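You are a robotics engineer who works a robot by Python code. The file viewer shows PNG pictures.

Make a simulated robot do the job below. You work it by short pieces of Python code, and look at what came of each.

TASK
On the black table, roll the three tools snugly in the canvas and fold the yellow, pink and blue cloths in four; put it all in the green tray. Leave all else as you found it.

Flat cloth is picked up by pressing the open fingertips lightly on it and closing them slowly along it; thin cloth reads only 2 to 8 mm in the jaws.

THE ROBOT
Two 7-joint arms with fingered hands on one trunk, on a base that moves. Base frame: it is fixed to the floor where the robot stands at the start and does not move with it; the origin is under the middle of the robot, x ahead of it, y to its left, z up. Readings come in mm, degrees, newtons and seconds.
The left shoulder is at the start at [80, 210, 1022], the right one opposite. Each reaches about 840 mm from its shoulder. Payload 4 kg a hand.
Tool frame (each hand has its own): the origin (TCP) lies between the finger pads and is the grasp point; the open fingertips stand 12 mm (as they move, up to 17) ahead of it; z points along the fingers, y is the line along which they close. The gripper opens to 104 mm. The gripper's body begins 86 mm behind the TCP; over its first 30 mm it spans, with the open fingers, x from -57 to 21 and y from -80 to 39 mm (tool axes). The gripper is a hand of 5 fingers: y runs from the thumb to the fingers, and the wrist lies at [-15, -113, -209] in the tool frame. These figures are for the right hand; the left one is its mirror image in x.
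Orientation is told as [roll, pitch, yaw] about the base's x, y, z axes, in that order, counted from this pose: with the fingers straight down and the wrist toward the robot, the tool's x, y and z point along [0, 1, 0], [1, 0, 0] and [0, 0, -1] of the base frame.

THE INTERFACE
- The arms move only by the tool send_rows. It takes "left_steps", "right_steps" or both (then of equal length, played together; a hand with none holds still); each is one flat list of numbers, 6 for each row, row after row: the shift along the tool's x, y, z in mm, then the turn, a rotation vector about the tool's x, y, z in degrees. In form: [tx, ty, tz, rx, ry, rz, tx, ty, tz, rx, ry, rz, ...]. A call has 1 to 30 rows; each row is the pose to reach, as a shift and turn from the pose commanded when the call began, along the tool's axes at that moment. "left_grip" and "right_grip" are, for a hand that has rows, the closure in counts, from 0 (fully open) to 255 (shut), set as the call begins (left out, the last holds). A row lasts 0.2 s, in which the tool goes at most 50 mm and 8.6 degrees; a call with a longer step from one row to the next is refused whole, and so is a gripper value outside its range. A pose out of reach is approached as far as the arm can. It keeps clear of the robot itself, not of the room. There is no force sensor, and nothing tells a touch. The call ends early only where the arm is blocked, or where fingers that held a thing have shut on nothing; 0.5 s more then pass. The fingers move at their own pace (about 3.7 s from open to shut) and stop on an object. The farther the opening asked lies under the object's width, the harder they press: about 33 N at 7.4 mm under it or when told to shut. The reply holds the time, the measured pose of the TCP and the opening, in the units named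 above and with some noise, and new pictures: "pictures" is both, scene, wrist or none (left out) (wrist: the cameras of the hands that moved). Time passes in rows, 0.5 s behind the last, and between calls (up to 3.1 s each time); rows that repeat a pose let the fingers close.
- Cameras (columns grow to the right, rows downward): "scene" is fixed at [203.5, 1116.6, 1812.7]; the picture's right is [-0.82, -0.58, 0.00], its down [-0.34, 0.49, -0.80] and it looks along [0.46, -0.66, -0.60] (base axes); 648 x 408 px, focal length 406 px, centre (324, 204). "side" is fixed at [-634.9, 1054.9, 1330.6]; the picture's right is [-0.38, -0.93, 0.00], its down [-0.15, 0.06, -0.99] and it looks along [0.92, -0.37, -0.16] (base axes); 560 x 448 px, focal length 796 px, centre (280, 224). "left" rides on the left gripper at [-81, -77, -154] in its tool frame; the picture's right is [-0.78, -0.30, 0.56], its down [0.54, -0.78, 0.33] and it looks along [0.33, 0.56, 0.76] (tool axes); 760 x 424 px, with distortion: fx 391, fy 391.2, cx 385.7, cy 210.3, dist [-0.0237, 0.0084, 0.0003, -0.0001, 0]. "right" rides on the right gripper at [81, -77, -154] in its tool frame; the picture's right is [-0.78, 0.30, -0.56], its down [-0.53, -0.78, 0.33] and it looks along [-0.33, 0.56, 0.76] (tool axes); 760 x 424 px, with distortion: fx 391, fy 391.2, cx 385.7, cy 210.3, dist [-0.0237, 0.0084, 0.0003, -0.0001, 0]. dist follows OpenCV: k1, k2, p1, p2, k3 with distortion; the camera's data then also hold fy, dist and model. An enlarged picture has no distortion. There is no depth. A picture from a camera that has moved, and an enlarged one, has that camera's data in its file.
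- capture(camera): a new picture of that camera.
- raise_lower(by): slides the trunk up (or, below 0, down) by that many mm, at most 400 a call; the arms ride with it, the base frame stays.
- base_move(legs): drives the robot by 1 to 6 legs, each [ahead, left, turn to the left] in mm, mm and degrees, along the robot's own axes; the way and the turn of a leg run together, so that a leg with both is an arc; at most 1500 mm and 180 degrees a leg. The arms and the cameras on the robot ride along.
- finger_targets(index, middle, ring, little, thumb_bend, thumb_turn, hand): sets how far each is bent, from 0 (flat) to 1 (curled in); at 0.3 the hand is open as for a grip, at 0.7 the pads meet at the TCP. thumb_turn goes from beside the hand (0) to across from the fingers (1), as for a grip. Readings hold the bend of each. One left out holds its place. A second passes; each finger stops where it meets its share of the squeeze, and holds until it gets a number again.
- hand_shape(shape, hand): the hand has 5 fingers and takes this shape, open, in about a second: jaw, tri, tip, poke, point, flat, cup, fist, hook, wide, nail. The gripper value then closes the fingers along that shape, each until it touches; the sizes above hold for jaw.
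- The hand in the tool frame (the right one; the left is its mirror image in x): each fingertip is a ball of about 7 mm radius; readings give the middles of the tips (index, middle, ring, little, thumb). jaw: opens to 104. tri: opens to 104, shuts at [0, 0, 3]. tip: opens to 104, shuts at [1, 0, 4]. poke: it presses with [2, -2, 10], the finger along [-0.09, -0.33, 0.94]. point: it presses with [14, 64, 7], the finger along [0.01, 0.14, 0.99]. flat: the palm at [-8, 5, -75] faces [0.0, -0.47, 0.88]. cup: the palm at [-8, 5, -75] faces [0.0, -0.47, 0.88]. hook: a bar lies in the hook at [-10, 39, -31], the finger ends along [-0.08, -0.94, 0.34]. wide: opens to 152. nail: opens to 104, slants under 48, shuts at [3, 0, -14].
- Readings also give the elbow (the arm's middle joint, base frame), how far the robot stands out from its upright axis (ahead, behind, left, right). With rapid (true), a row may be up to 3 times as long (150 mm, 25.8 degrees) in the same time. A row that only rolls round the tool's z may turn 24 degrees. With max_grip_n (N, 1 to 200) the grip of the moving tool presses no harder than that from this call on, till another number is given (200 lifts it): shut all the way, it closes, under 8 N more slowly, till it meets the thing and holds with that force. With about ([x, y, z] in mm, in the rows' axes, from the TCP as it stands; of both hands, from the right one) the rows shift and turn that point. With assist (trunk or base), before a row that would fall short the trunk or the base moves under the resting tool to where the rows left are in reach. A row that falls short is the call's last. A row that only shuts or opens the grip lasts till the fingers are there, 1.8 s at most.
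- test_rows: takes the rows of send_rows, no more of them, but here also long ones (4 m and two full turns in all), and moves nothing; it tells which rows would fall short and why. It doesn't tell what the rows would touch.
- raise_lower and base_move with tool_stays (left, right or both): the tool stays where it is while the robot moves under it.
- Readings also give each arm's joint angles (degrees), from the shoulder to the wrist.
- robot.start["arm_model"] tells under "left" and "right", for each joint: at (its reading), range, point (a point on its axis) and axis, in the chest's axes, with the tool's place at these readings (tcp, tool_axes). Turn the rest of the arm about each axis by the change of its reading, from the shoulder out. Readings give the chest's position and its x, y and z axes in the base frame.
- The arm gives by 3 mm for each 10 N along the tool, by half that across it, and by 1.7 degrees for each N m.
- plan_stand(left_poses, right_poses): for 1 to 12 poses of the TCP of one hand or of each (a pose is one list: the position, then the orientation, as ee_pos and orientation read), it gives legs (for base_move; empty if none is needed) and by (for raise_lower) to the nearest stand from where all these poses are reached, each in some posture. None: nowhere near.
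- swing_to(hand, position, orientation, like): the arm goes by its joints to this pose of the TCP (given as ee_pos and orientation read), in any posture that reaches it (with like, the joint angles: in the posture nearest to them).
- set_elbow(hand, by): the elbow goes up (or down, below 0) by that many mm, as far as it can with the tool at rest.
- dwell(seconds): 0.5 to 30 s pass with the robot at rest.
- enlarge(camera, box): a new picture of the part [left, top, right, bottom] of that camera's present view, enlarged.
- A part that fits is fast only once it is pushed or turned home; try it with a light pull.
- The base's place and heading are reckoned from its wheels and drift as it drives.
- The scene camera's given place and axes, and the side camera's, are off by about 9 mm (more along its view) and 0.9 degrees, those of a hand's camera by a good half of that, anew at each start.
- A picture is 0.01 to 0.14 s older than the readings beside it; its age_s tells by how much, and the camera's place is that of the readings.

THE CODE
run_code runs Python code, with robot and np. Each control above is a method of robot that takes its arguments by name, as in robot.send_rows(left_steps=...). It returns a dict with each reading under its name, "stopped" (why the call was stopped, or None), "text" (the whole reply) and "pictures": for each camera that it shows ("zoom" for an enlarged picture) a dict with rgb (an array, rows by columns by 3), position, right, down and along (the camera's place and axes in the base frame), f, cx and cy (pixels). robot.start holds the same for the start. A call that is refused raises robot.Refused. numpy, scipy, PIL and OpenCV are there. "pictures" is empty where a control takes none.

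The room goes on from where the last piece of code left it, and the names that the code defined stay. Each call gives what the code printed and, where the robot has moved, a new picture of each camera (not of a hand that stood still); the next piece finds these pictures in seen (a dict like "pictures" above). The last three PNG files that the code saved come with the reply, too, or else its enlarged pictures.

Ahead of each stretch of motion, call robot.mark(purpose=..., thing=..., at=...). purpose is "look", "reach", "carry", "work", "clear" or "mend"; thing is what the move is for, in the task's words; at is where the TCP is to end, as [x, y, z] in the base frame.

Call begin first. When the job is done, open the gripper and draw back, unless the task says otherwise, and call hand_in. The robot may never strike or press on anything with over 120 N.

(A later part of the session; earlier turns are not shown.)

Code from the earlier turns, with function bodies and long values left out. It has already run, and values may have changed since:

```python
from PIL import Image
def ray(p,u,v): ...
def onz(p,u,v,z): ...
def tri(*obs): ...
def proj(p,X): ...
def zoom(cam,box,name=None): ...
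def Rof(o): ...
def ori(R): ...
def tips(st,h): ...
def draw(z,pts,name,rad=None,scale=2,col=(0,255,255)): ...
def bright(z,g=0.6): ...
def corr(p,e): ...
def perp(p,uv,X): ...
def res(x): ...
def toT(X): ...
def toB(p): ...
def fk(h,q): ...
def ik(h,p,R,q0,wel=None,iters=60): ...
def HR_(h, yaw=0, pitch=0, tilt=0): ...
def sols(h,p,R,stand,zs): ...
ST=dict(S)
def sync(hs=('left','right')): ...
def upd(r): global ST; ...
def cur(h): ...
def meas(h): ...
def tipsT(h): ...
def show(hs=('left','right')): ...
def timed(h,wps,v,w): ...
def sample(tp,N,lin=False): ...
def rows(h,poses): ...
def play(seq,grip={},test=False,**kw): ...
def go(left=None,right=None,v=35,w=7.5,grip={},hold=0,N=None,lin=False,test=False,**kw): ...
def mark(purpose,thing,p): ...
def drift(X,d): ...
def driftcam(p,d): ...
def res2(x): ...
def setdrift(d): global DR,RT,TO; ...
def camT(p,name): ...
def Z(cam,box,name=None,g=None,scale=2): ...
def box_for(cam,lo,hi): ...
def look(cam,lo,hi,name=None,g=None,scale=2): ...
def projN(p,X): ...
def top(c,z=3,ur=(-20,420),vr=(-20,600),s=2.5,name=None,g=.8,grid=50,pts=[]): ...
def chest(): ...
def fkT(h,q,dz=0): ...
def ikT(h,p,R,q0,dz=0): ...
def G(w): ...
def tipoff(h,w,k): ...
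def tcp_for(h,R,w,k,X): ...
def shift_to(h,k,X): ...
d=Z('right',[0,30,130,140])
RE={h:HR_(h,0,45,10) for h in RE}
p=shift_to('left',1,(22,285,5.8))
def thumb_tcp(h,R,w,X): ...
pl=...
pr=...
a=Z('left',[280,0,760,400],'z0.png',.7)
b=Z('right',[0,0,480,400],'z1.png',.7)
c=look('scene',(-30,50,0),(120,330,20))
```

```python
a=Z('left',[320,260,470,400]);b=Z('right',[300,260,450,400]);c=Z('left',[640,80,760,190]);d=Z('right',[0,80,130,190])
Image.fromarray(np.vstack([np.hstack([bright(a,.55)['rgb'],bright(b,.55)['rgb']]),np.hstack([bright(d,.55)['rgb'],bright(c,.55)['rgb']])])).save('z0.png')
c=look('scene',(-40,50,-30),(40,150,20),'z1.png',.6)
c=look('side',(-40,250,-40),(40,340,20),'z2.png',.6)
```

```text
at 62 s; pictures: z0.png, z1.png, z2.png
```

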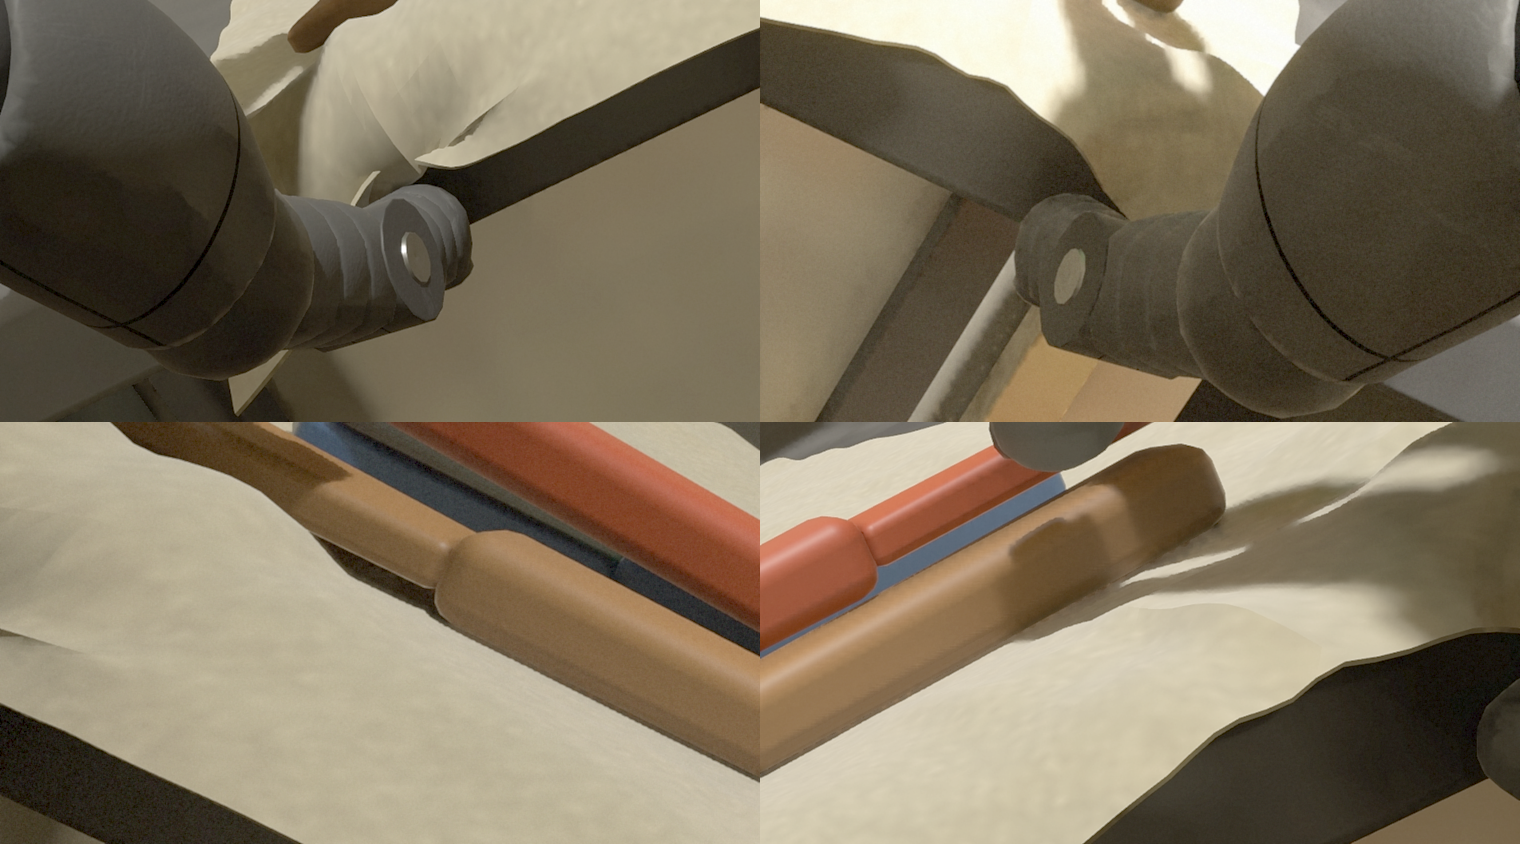

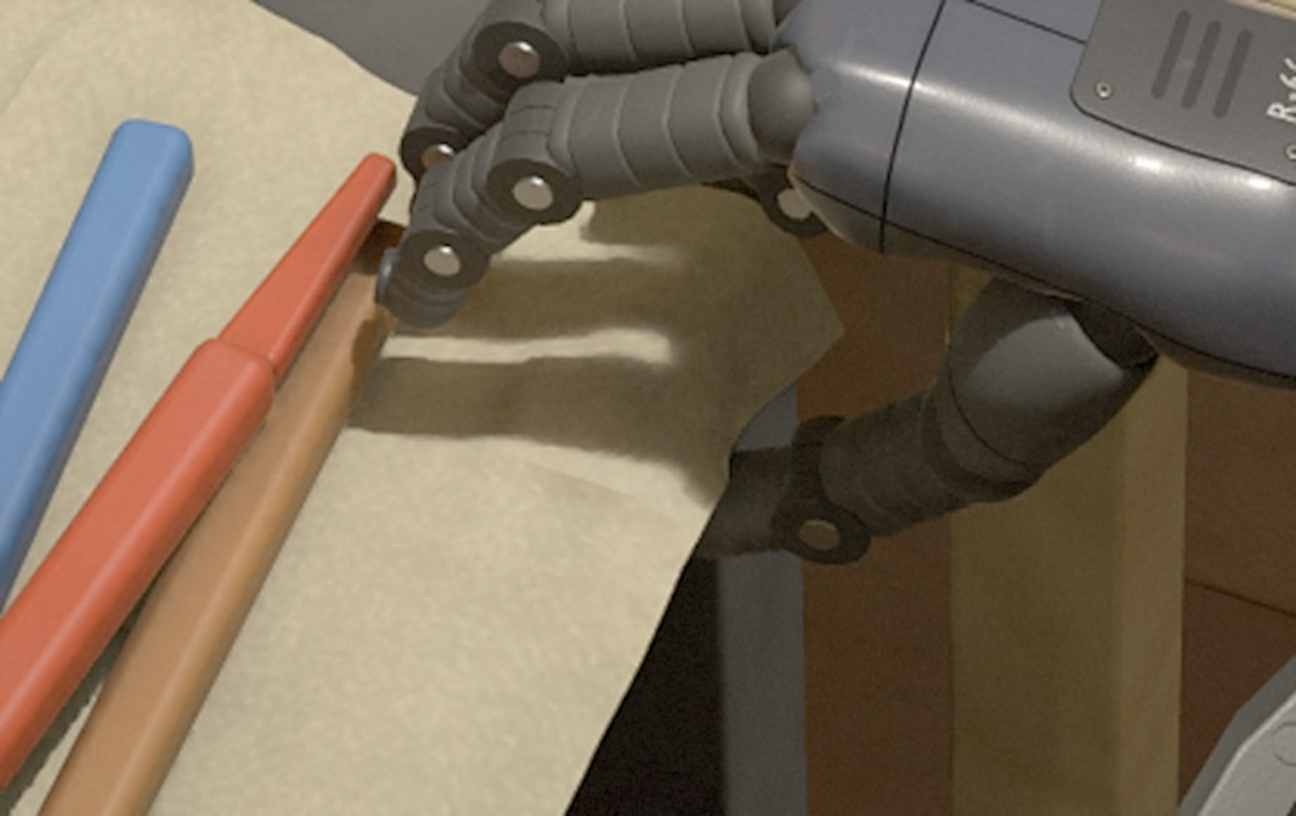

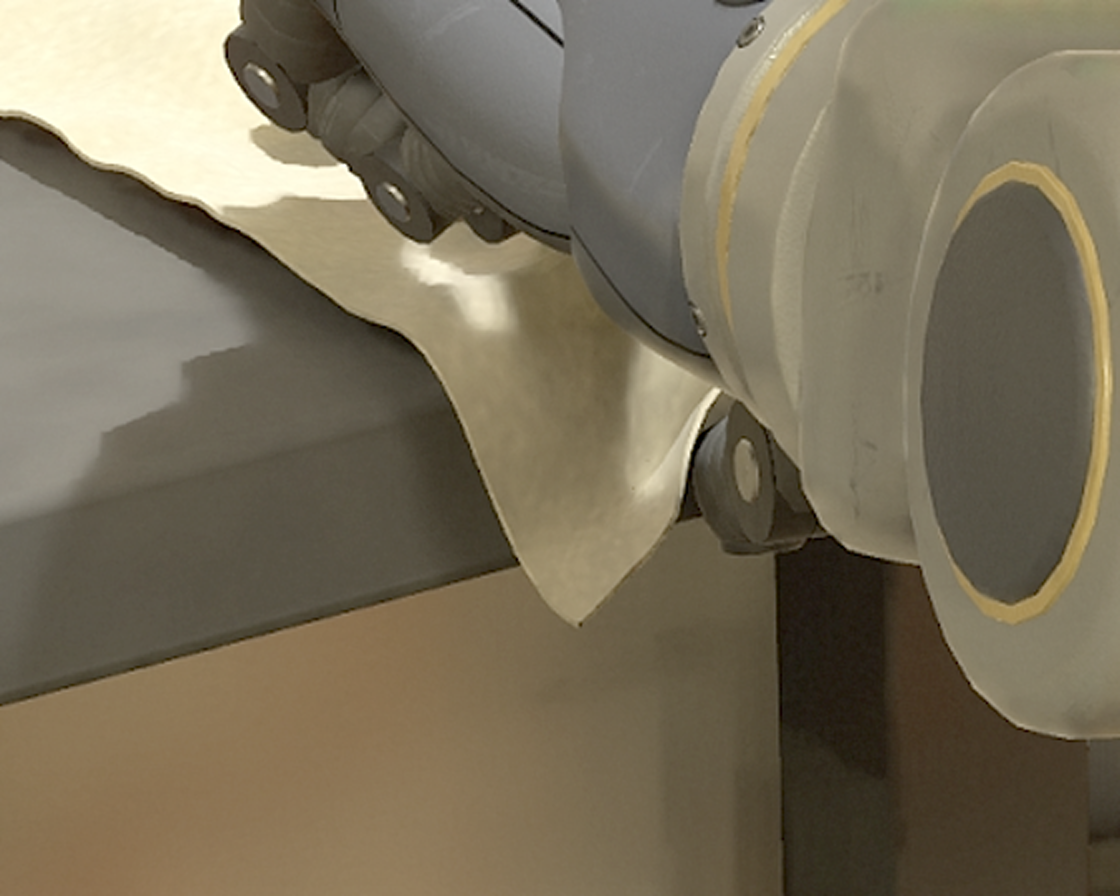

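```python
mark('reach','canvas near edge',(-6,278,10))
go(left=[(thumb_tcp('left',RE['left'],30,(-10.5,278,-2)),)],right=[(thumb_tcp('right',RE['right'],30,(-10.5,107,-2)),)],N=4,grip={'left':G(30),'right':G(30)})
show();print(tipsT('left')[[0,1,4]],tipsT('right')[[0,1,4]])
a=Z('left',[310,210,470,370]);b=Z('right',[300,210,460,370]);c=Z('left',[640,60,760,170]);d=Z('right',[0,50,130,160])
Image.fromarray(np.vstack([np.hstack([bright(a,.65)['rgb'],bright(b,.65)['rgb']]),np.hstack([bright(d,.65)['rgb'],bright(c,.65)['rgb']])])).save('z0.png')
c=look('scene',(-40,50,-30),(40,150,20),'z1.png',.6)
```

```text
left t 63.8 pos [  3.8 278.8  16.1] err [ 0.1  0.3 -0.3] rot err [0. 0. 0.] open 30.2 elbow [-506.  351.  172.] q [ 16. -52. -23. 117. -30.  14.  18.]
right t 63.8 pos [  4.3 106.3  16.5] err [ 0.6 -0.2  0.1] rot err [-0.   0.1 -0. ] open 30.4 elbow [-506.   37.  171.] q [ 12. -51. -17. 118. -28.  14.  20.]
[[ 21.8 269.2  29.7]
 [ 22.9 287.2  27.6]
 [-10.  278.4  -1.9]] [[ 21.9 115.9  29.9]
 [ 25.   97.9  29.5]
 [-10.2 106.4  -2.7]]
at 64 s; pictures: scene, right, left, side, z0.png, z1.png
```

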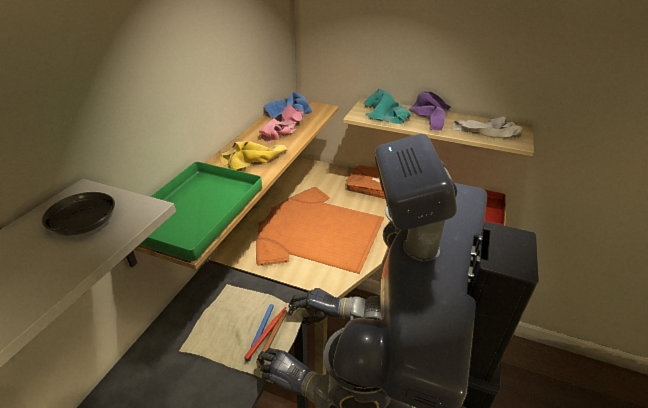

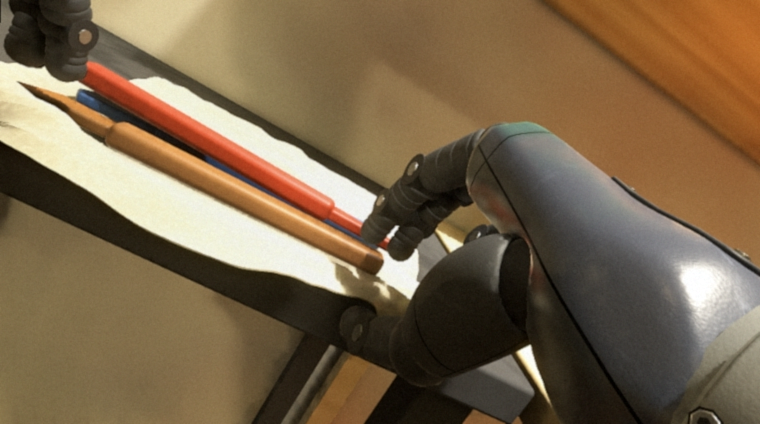

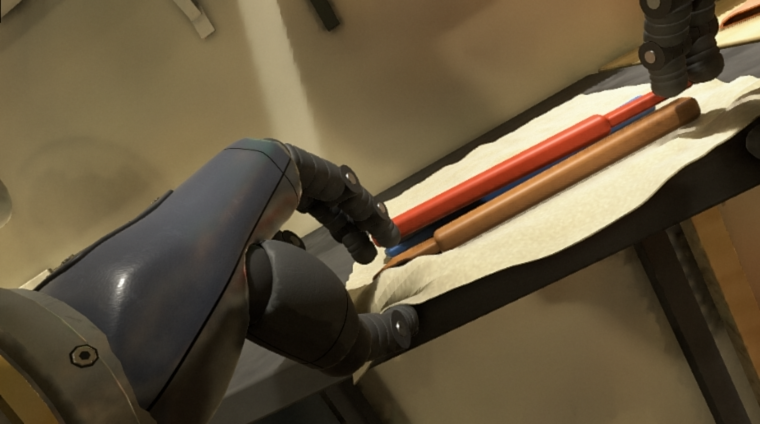

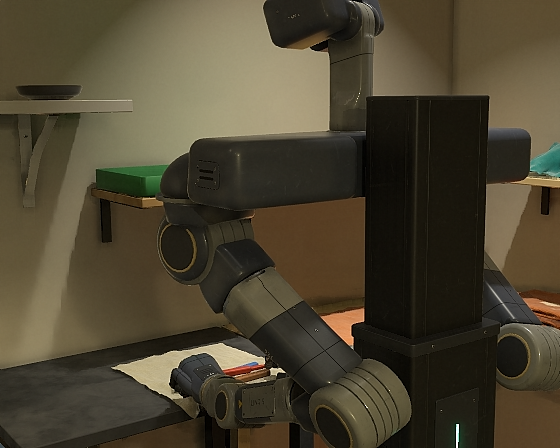

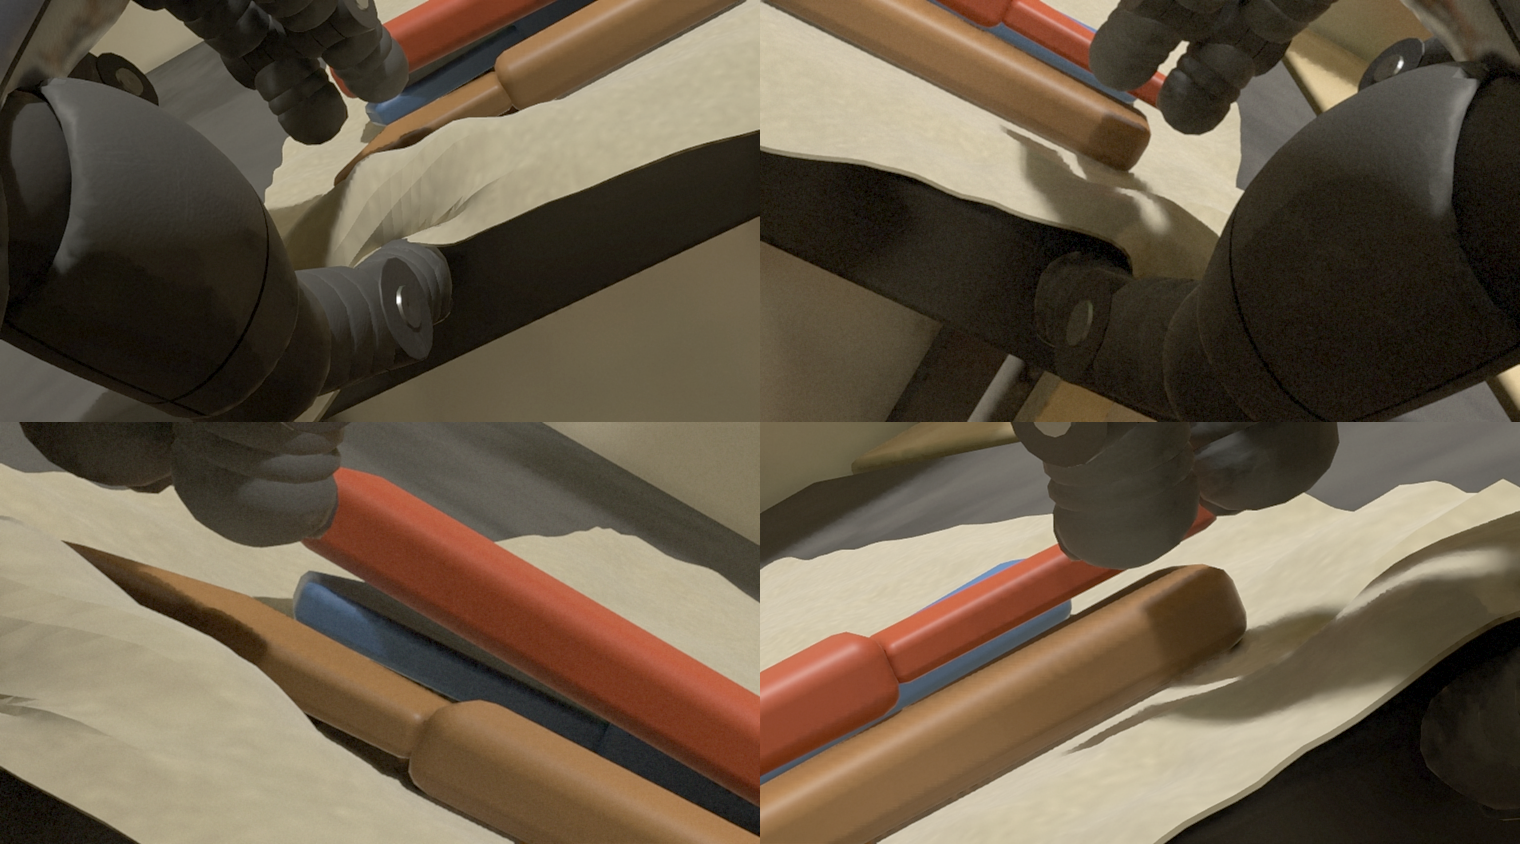

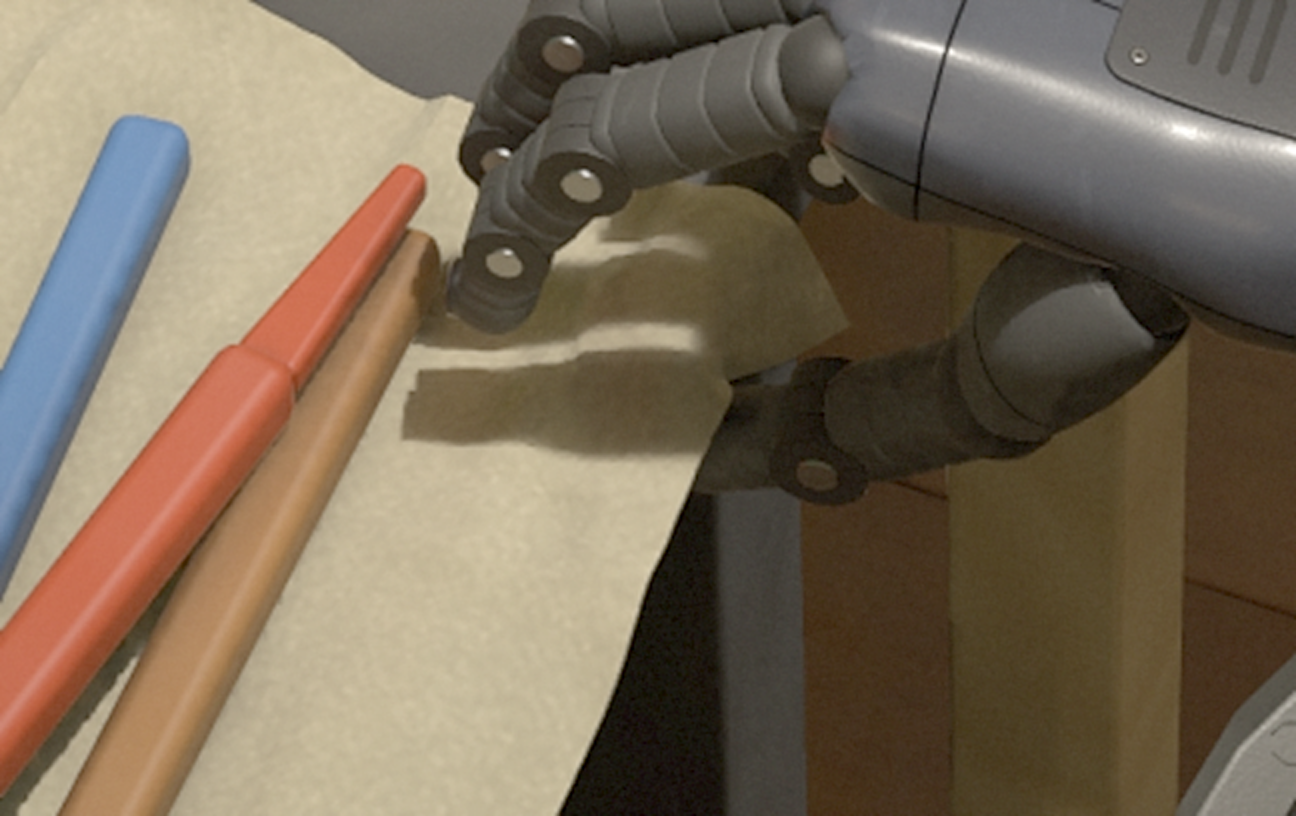

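```python
go(left=[((-5,278.5,12),)],right=[((-5,106.5,12),)],N=5,hold=3,grip={'left':255,'right':255},max_grip_n=25)
show();print(tipsT('left')[[0,1,4]],tipsT('right')[[0,1,4]])
mark('work','canvas',(90,278,25))
go(left=[((2,278.5,28),HR_('left',0,38,10)),((18,278.5,48),HR_('left',0,25,10))],right=[((2,106.5,28),HR_('right',0,38,10)),((20,106.5,48),HR_('right',0,25,10))],N=5)
show();print(tipsT('left')[[0,1,4]],tipsT('right')[[0,1,4]])
a=Z('left',[280,0,760,400],'z0.png',.7);b=Z('right',[0,0,480,400],'z1.png',.7)
c=look('scene',(-30,50,0),(120,330,50),'z2.png')
```

```text
left t 66.0 pos [ -5.3 278.4  11.3] err [-0.3 -0.1 -0.7] rot err [-0.1  0.  -0.1] open 0.0 elbow [-511.  348.  180.] q [ 16. -54. -22. 116. -30.  17.  17.]
right t 66.0 pos [ -4.7 106.3  12. ] err [ 0.3 -0.2  0. ] rot err [-0.   0.1  0.1] open 0.0 elbow [-510.   39.  179.] q [ 12. -53. -17. 118. -28.  17.  20.]
[[ -2.6 267.2  11.8]
 [  2.3 285.6   9.3]
 [ -9.4 277.7   2. ]] [[ -4.3 115.9  10.6]
 [  0.3  99.2   9.3]
 [ -6.2 105.7   4.3]]
left t 67.7 pos [ 17.8 278.7  47.9] err [-0.2  0.2 -0.1] rot err [-0.3 -0.1 -0. ] open 0.0 elbow [-456.  391.  111.] q [  9. -36. -32. 133. -24. -38.  17.]
right t 67.7 pos [ 20.5 106.6  48.2] err [0.5 0.1 0.2] rot err [-0.2  0.1  0. ] open 0.0 elbow [-450.  -15.  108.] q [  0. -35. -20. 135. -20. -39.  19.]
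[[ 20.5 265.4  47.1]
 [ 25.1 284.   44.4]
 [ 15.  275.6  42.7]] [[ 21.  116.1  46.6]
 [ 24.3  99.6  44. ]
 [ 17.1 107.8  42.7]]
at 69 s; pictures: scene, right, left, side, z0.png, z1.png, z2.png
```

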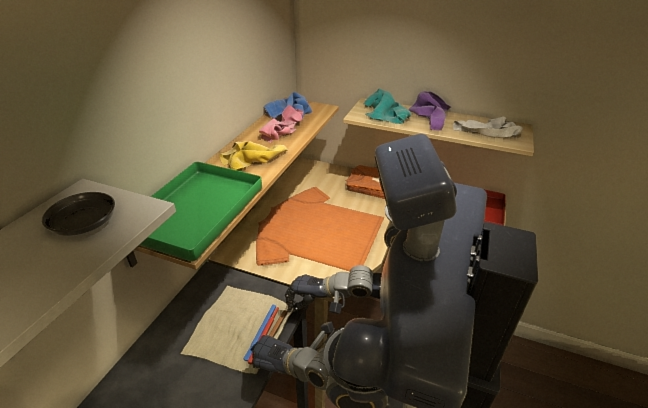

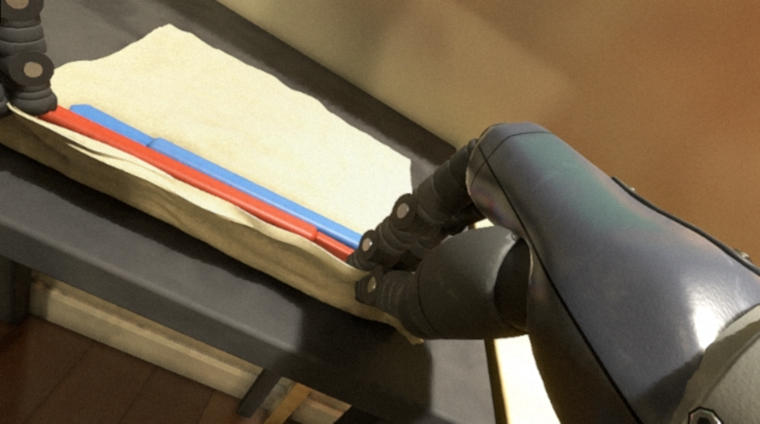

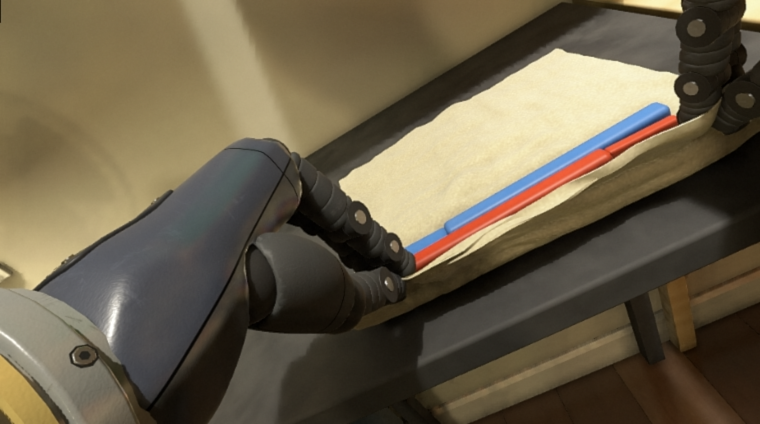

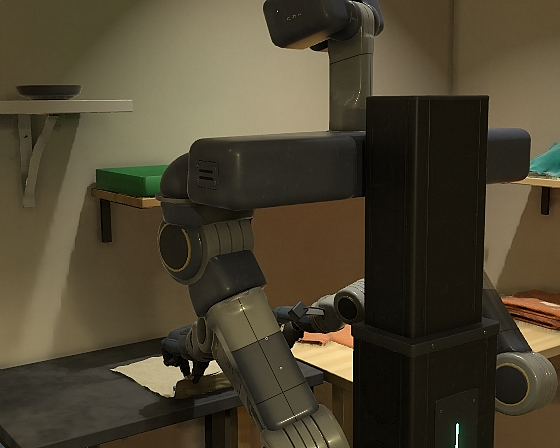

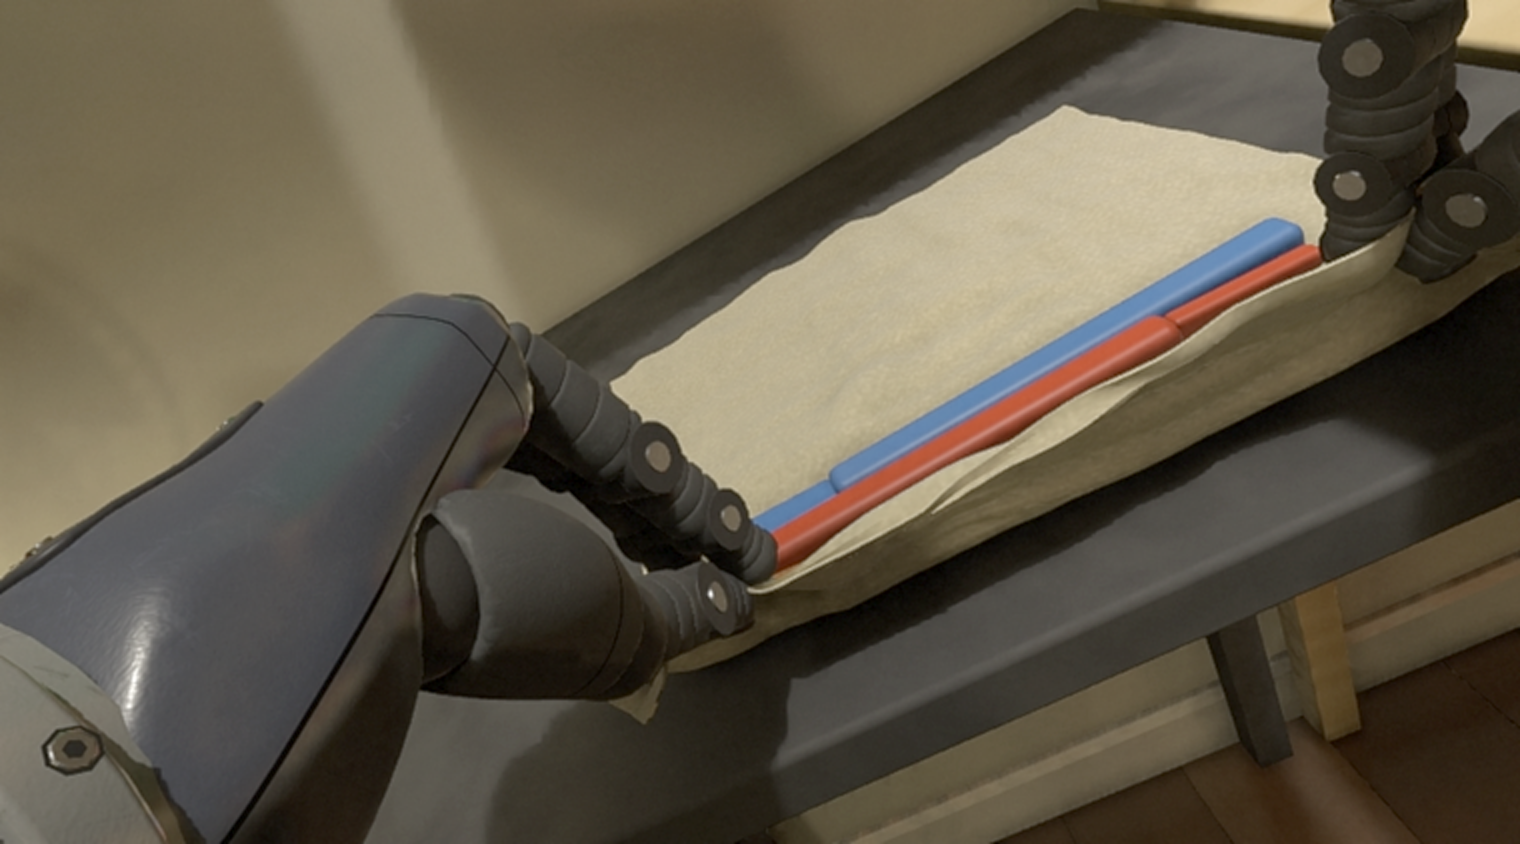

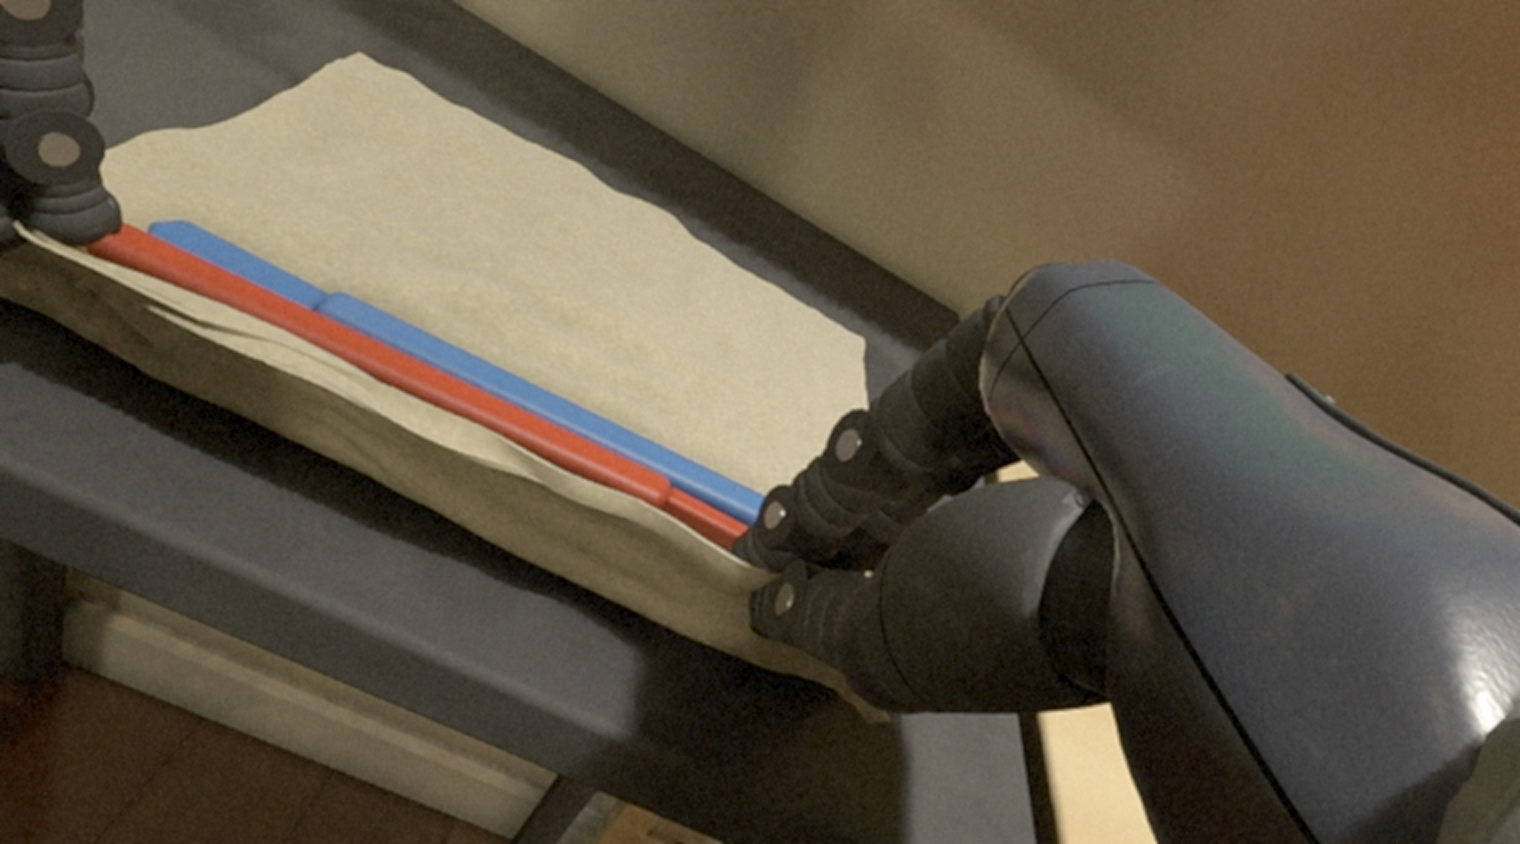

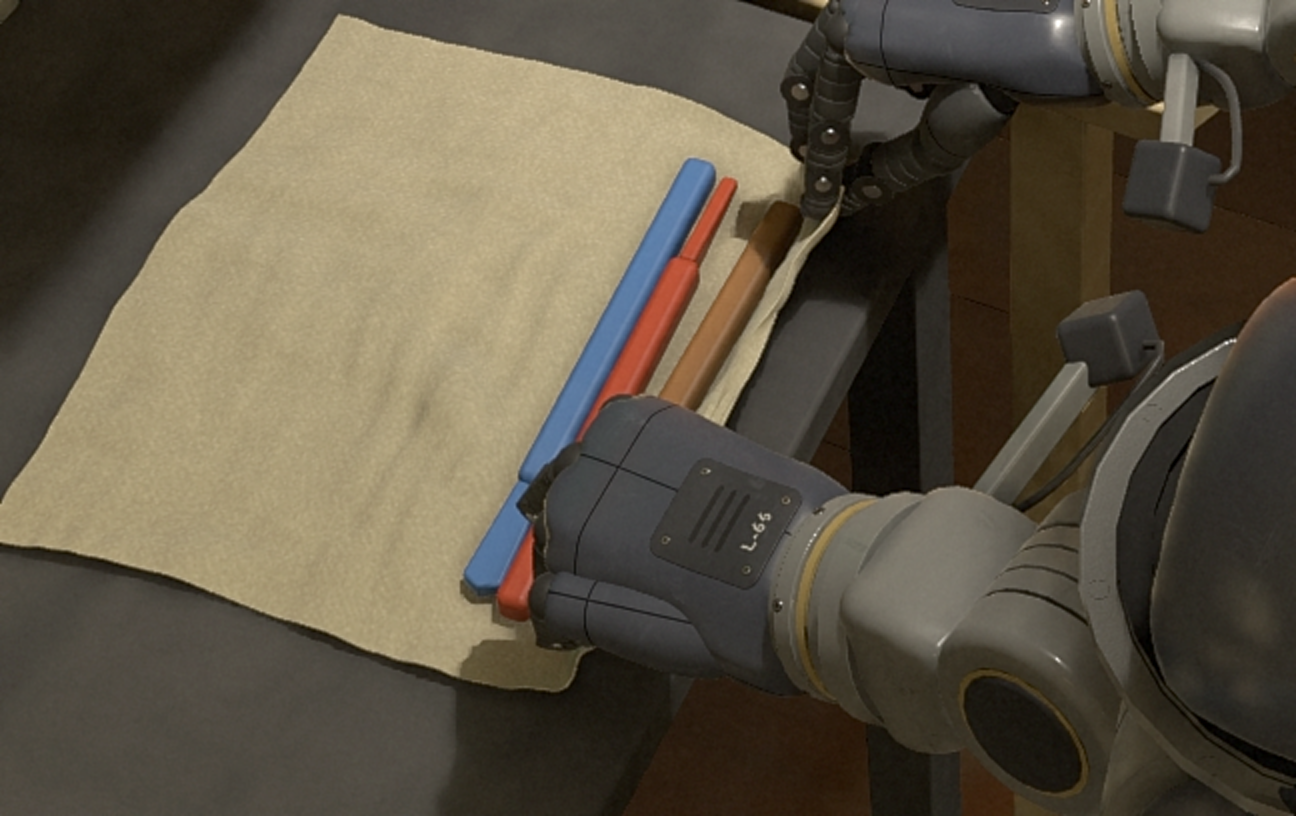

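```python
c=look('scene',(0,50,0),(130,330,30));top(c,z=12,ur=(-20,160),vr=(40,340),s=4,grid=20,name='z0.png')
def pin(h,u,z,pitch,tilt=10,v=None,yaw=0):
    R=HR_(h,yaw,pitch,tilt);v=VP[h] if v is None else v
    return (np.array([u,v,z],float)-R@[0,0,3.5],R)
VP={'left':278,'right':107}
path={h:[pin(h,45,52,8),pin(h,76,44,-10),pin(h,98,32,-22),pin(h,108,22,-28)] for h in VP}
go(left=path['left'],right=path['right'],v=10,w=5,test=True)
```

```text
every row is in reach
left fingertips at the last pose, as now bent (base frame): [[763.0, 693.0, 821.0], [760.0, 711.0, 816.0], [775.0, 744.0, 879.0], [773.0, 756.0, 882.0], [755.0, 701.0, 823.0]]
right fingertips at the last pose, as now bent (base frame): [[798.0, 544.0, 823.0], [801.0, 528.0, 818.0], [834.0, 506.0, 880.0], [837.0, 494.0, 883.0], [795.0, 535.0, 824.0]]
at 69 s; pictures: scene, side, z0.png
```

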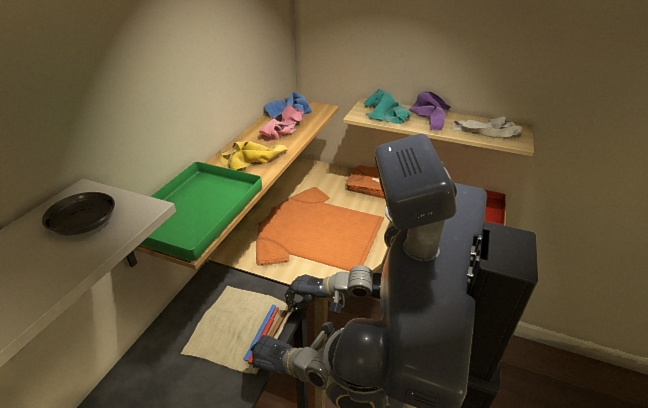

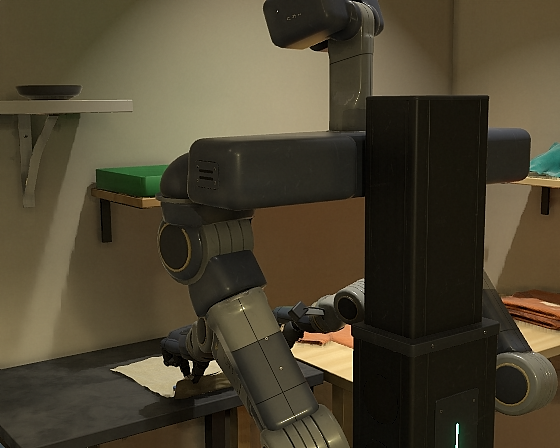

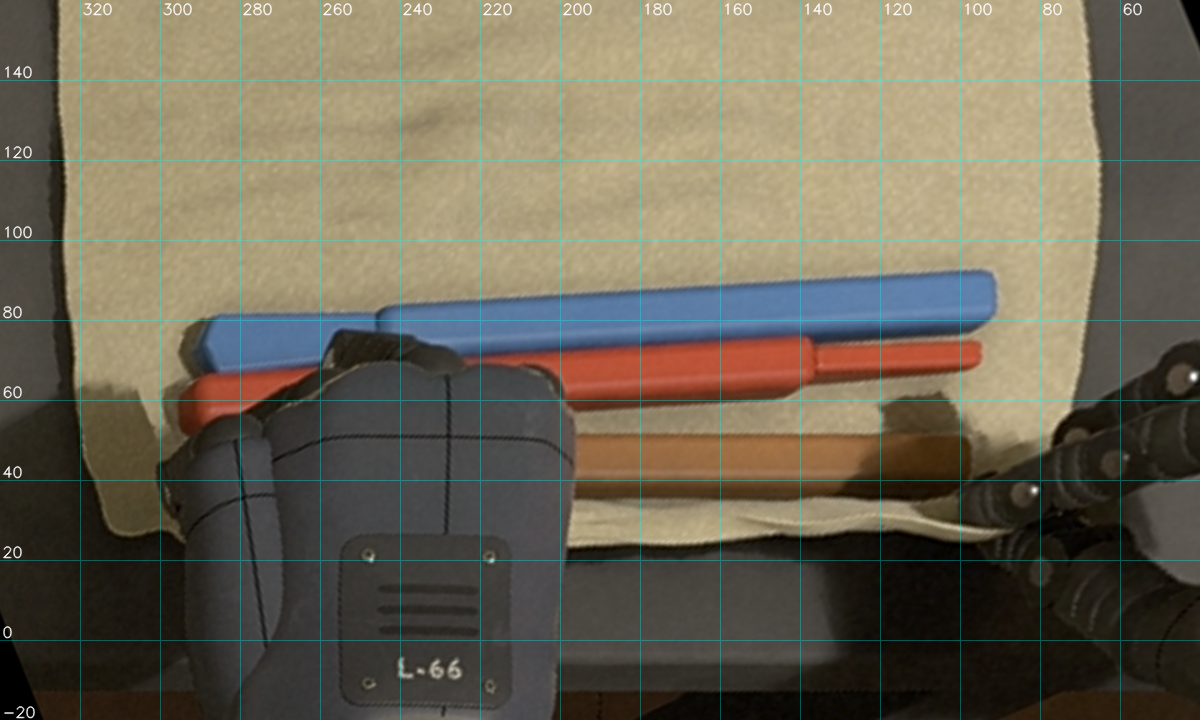

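```python
mark('work','canvas',path['left'][-1][0])
path={h:[pin(h,45,52,8),pin(h,78,44,-8),pin(h,102,34,-18)] for h in VP}
go(left=path['left'],right=path['right'],v=10,w=5)
show()
a=Z('left',[280,0,760,424],'z0.png',.7);b=Z('right',[0,0,480,424],'z1.png',.7)
c=look('side',(30,50,0),(130,330,50),'z2.png')
```

```text
left t 71.5 pos [104.7 278.5  36.4] err [ 1.7 -0.2 -0.9] rot err [0.1 0.1 0.1] open 0.0 elbow [-136.  458.   76.] q [  14.   30.  -37.  103.   18. -105.   35.]
right t 71.5 pos [104.3 106.8  36.8] err [ 1.3  0.4 -0.5] rot err [ 0.1  0.2 -0.1] open 0.0 elbow [-152.  -20.   64.] q [   4.   26.  -18.  105.   11. -108.   24.]
at 72 s; pictures: scene, right, left, side, z0.png, z1.png, z2.png
```

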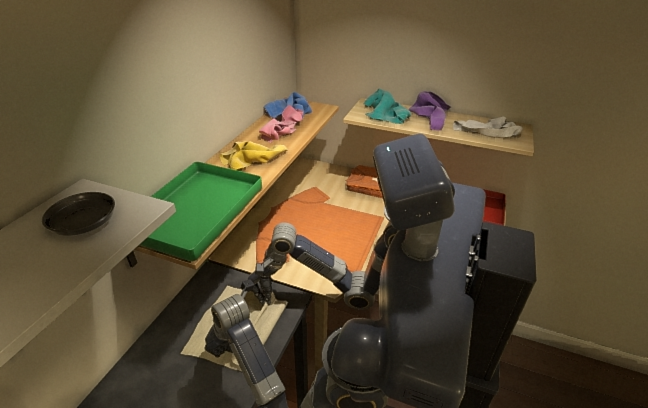

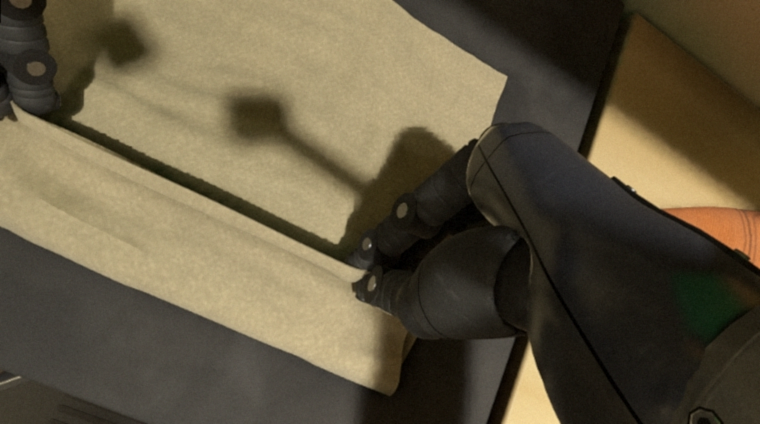

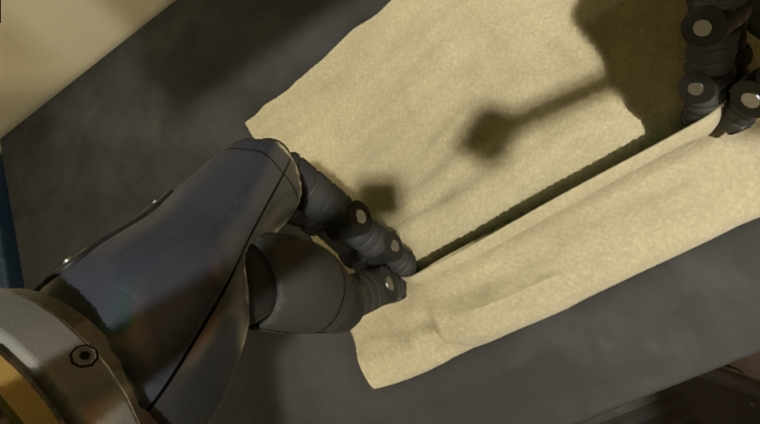

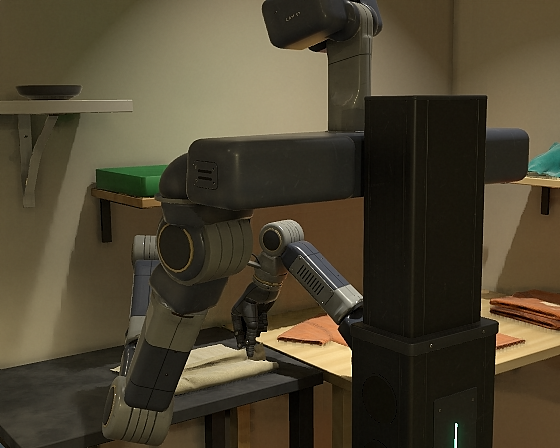

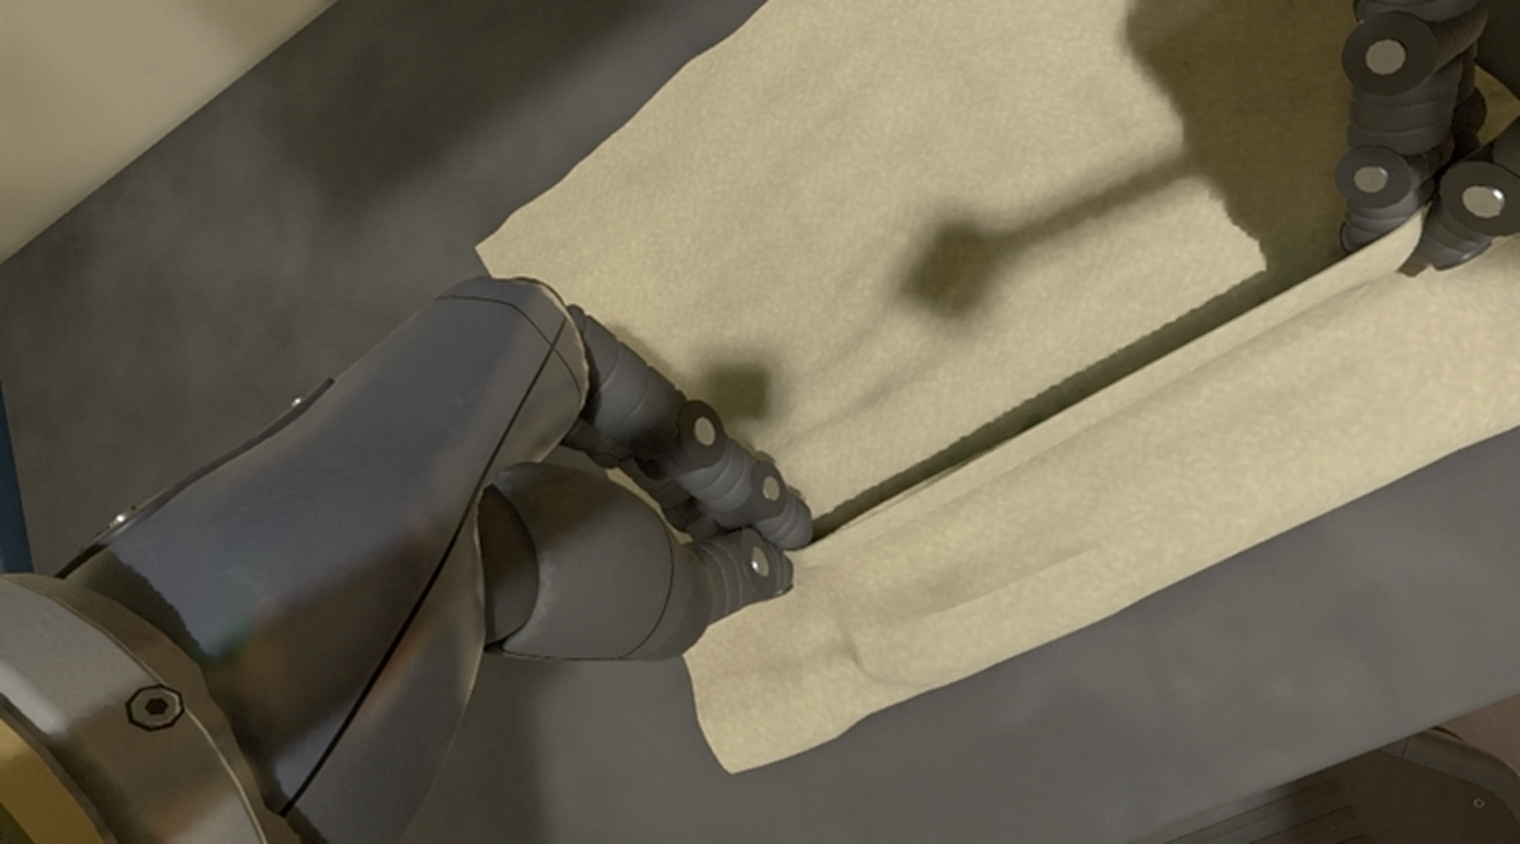

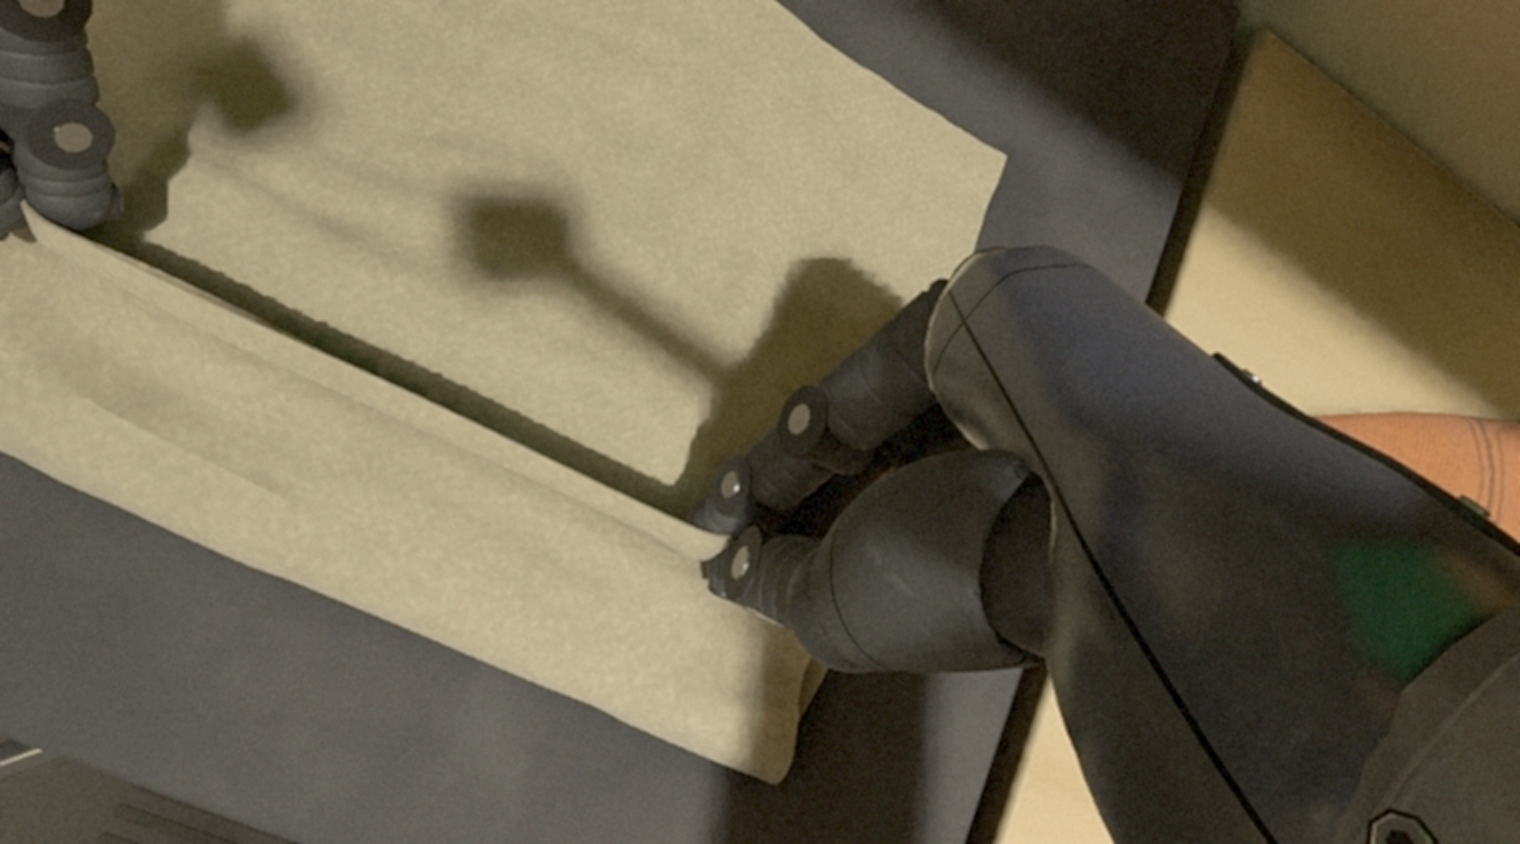

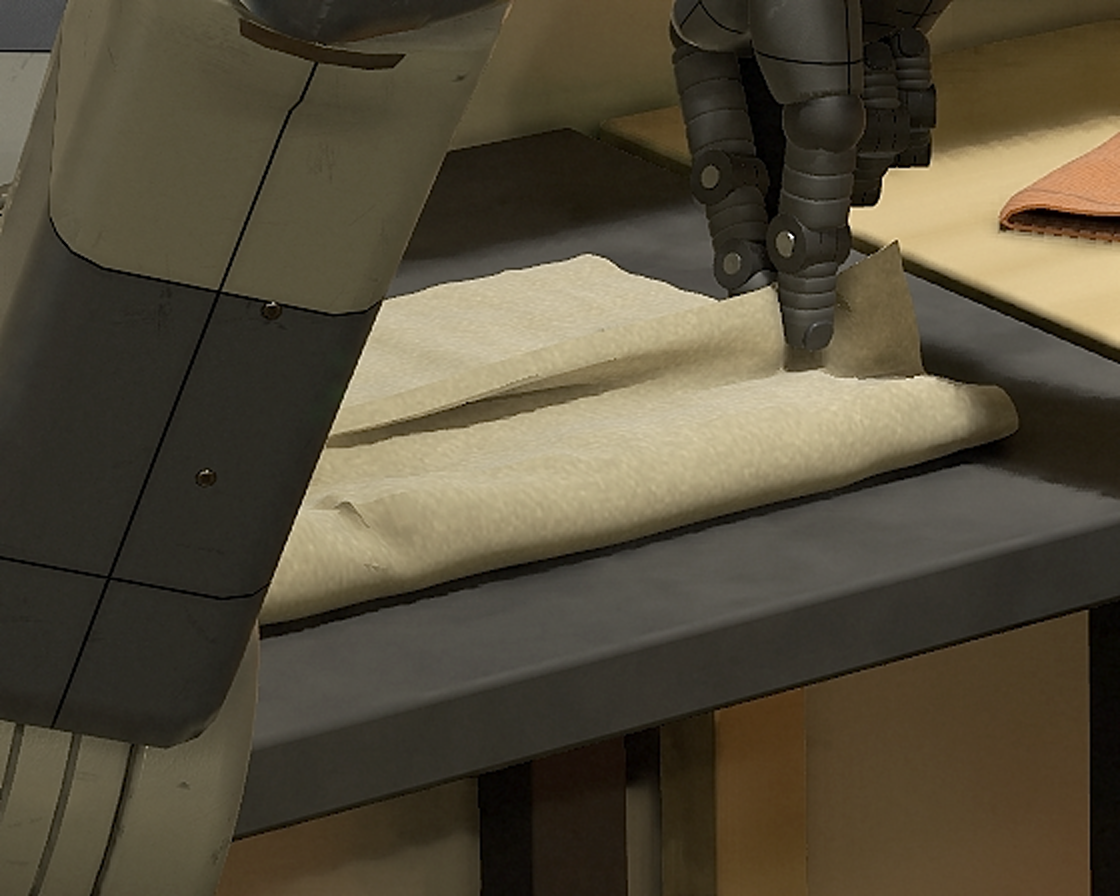

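```python
ia=top(a,z=9,ur=(0,160),vr=(40,340),s=4,grid=20,pts=tipsT('left')[[0,1,4]]);ib=top(b,z=9,ur=(0,160),vr=(40,340),s=4,grid=20,pts=tipsT('right')[[0,1,4]])
Image.fromarray(np.vstack([ia,ib])).save('z0.png')
c=look('scene',(30,50,0),(140,330,30),'z1.png')
c=look('scene',(40,280,0),(130,330,40),'z2.png',.6)
```

```text
at 72 s; pictures: z0.png, z1.png, z2.png
```

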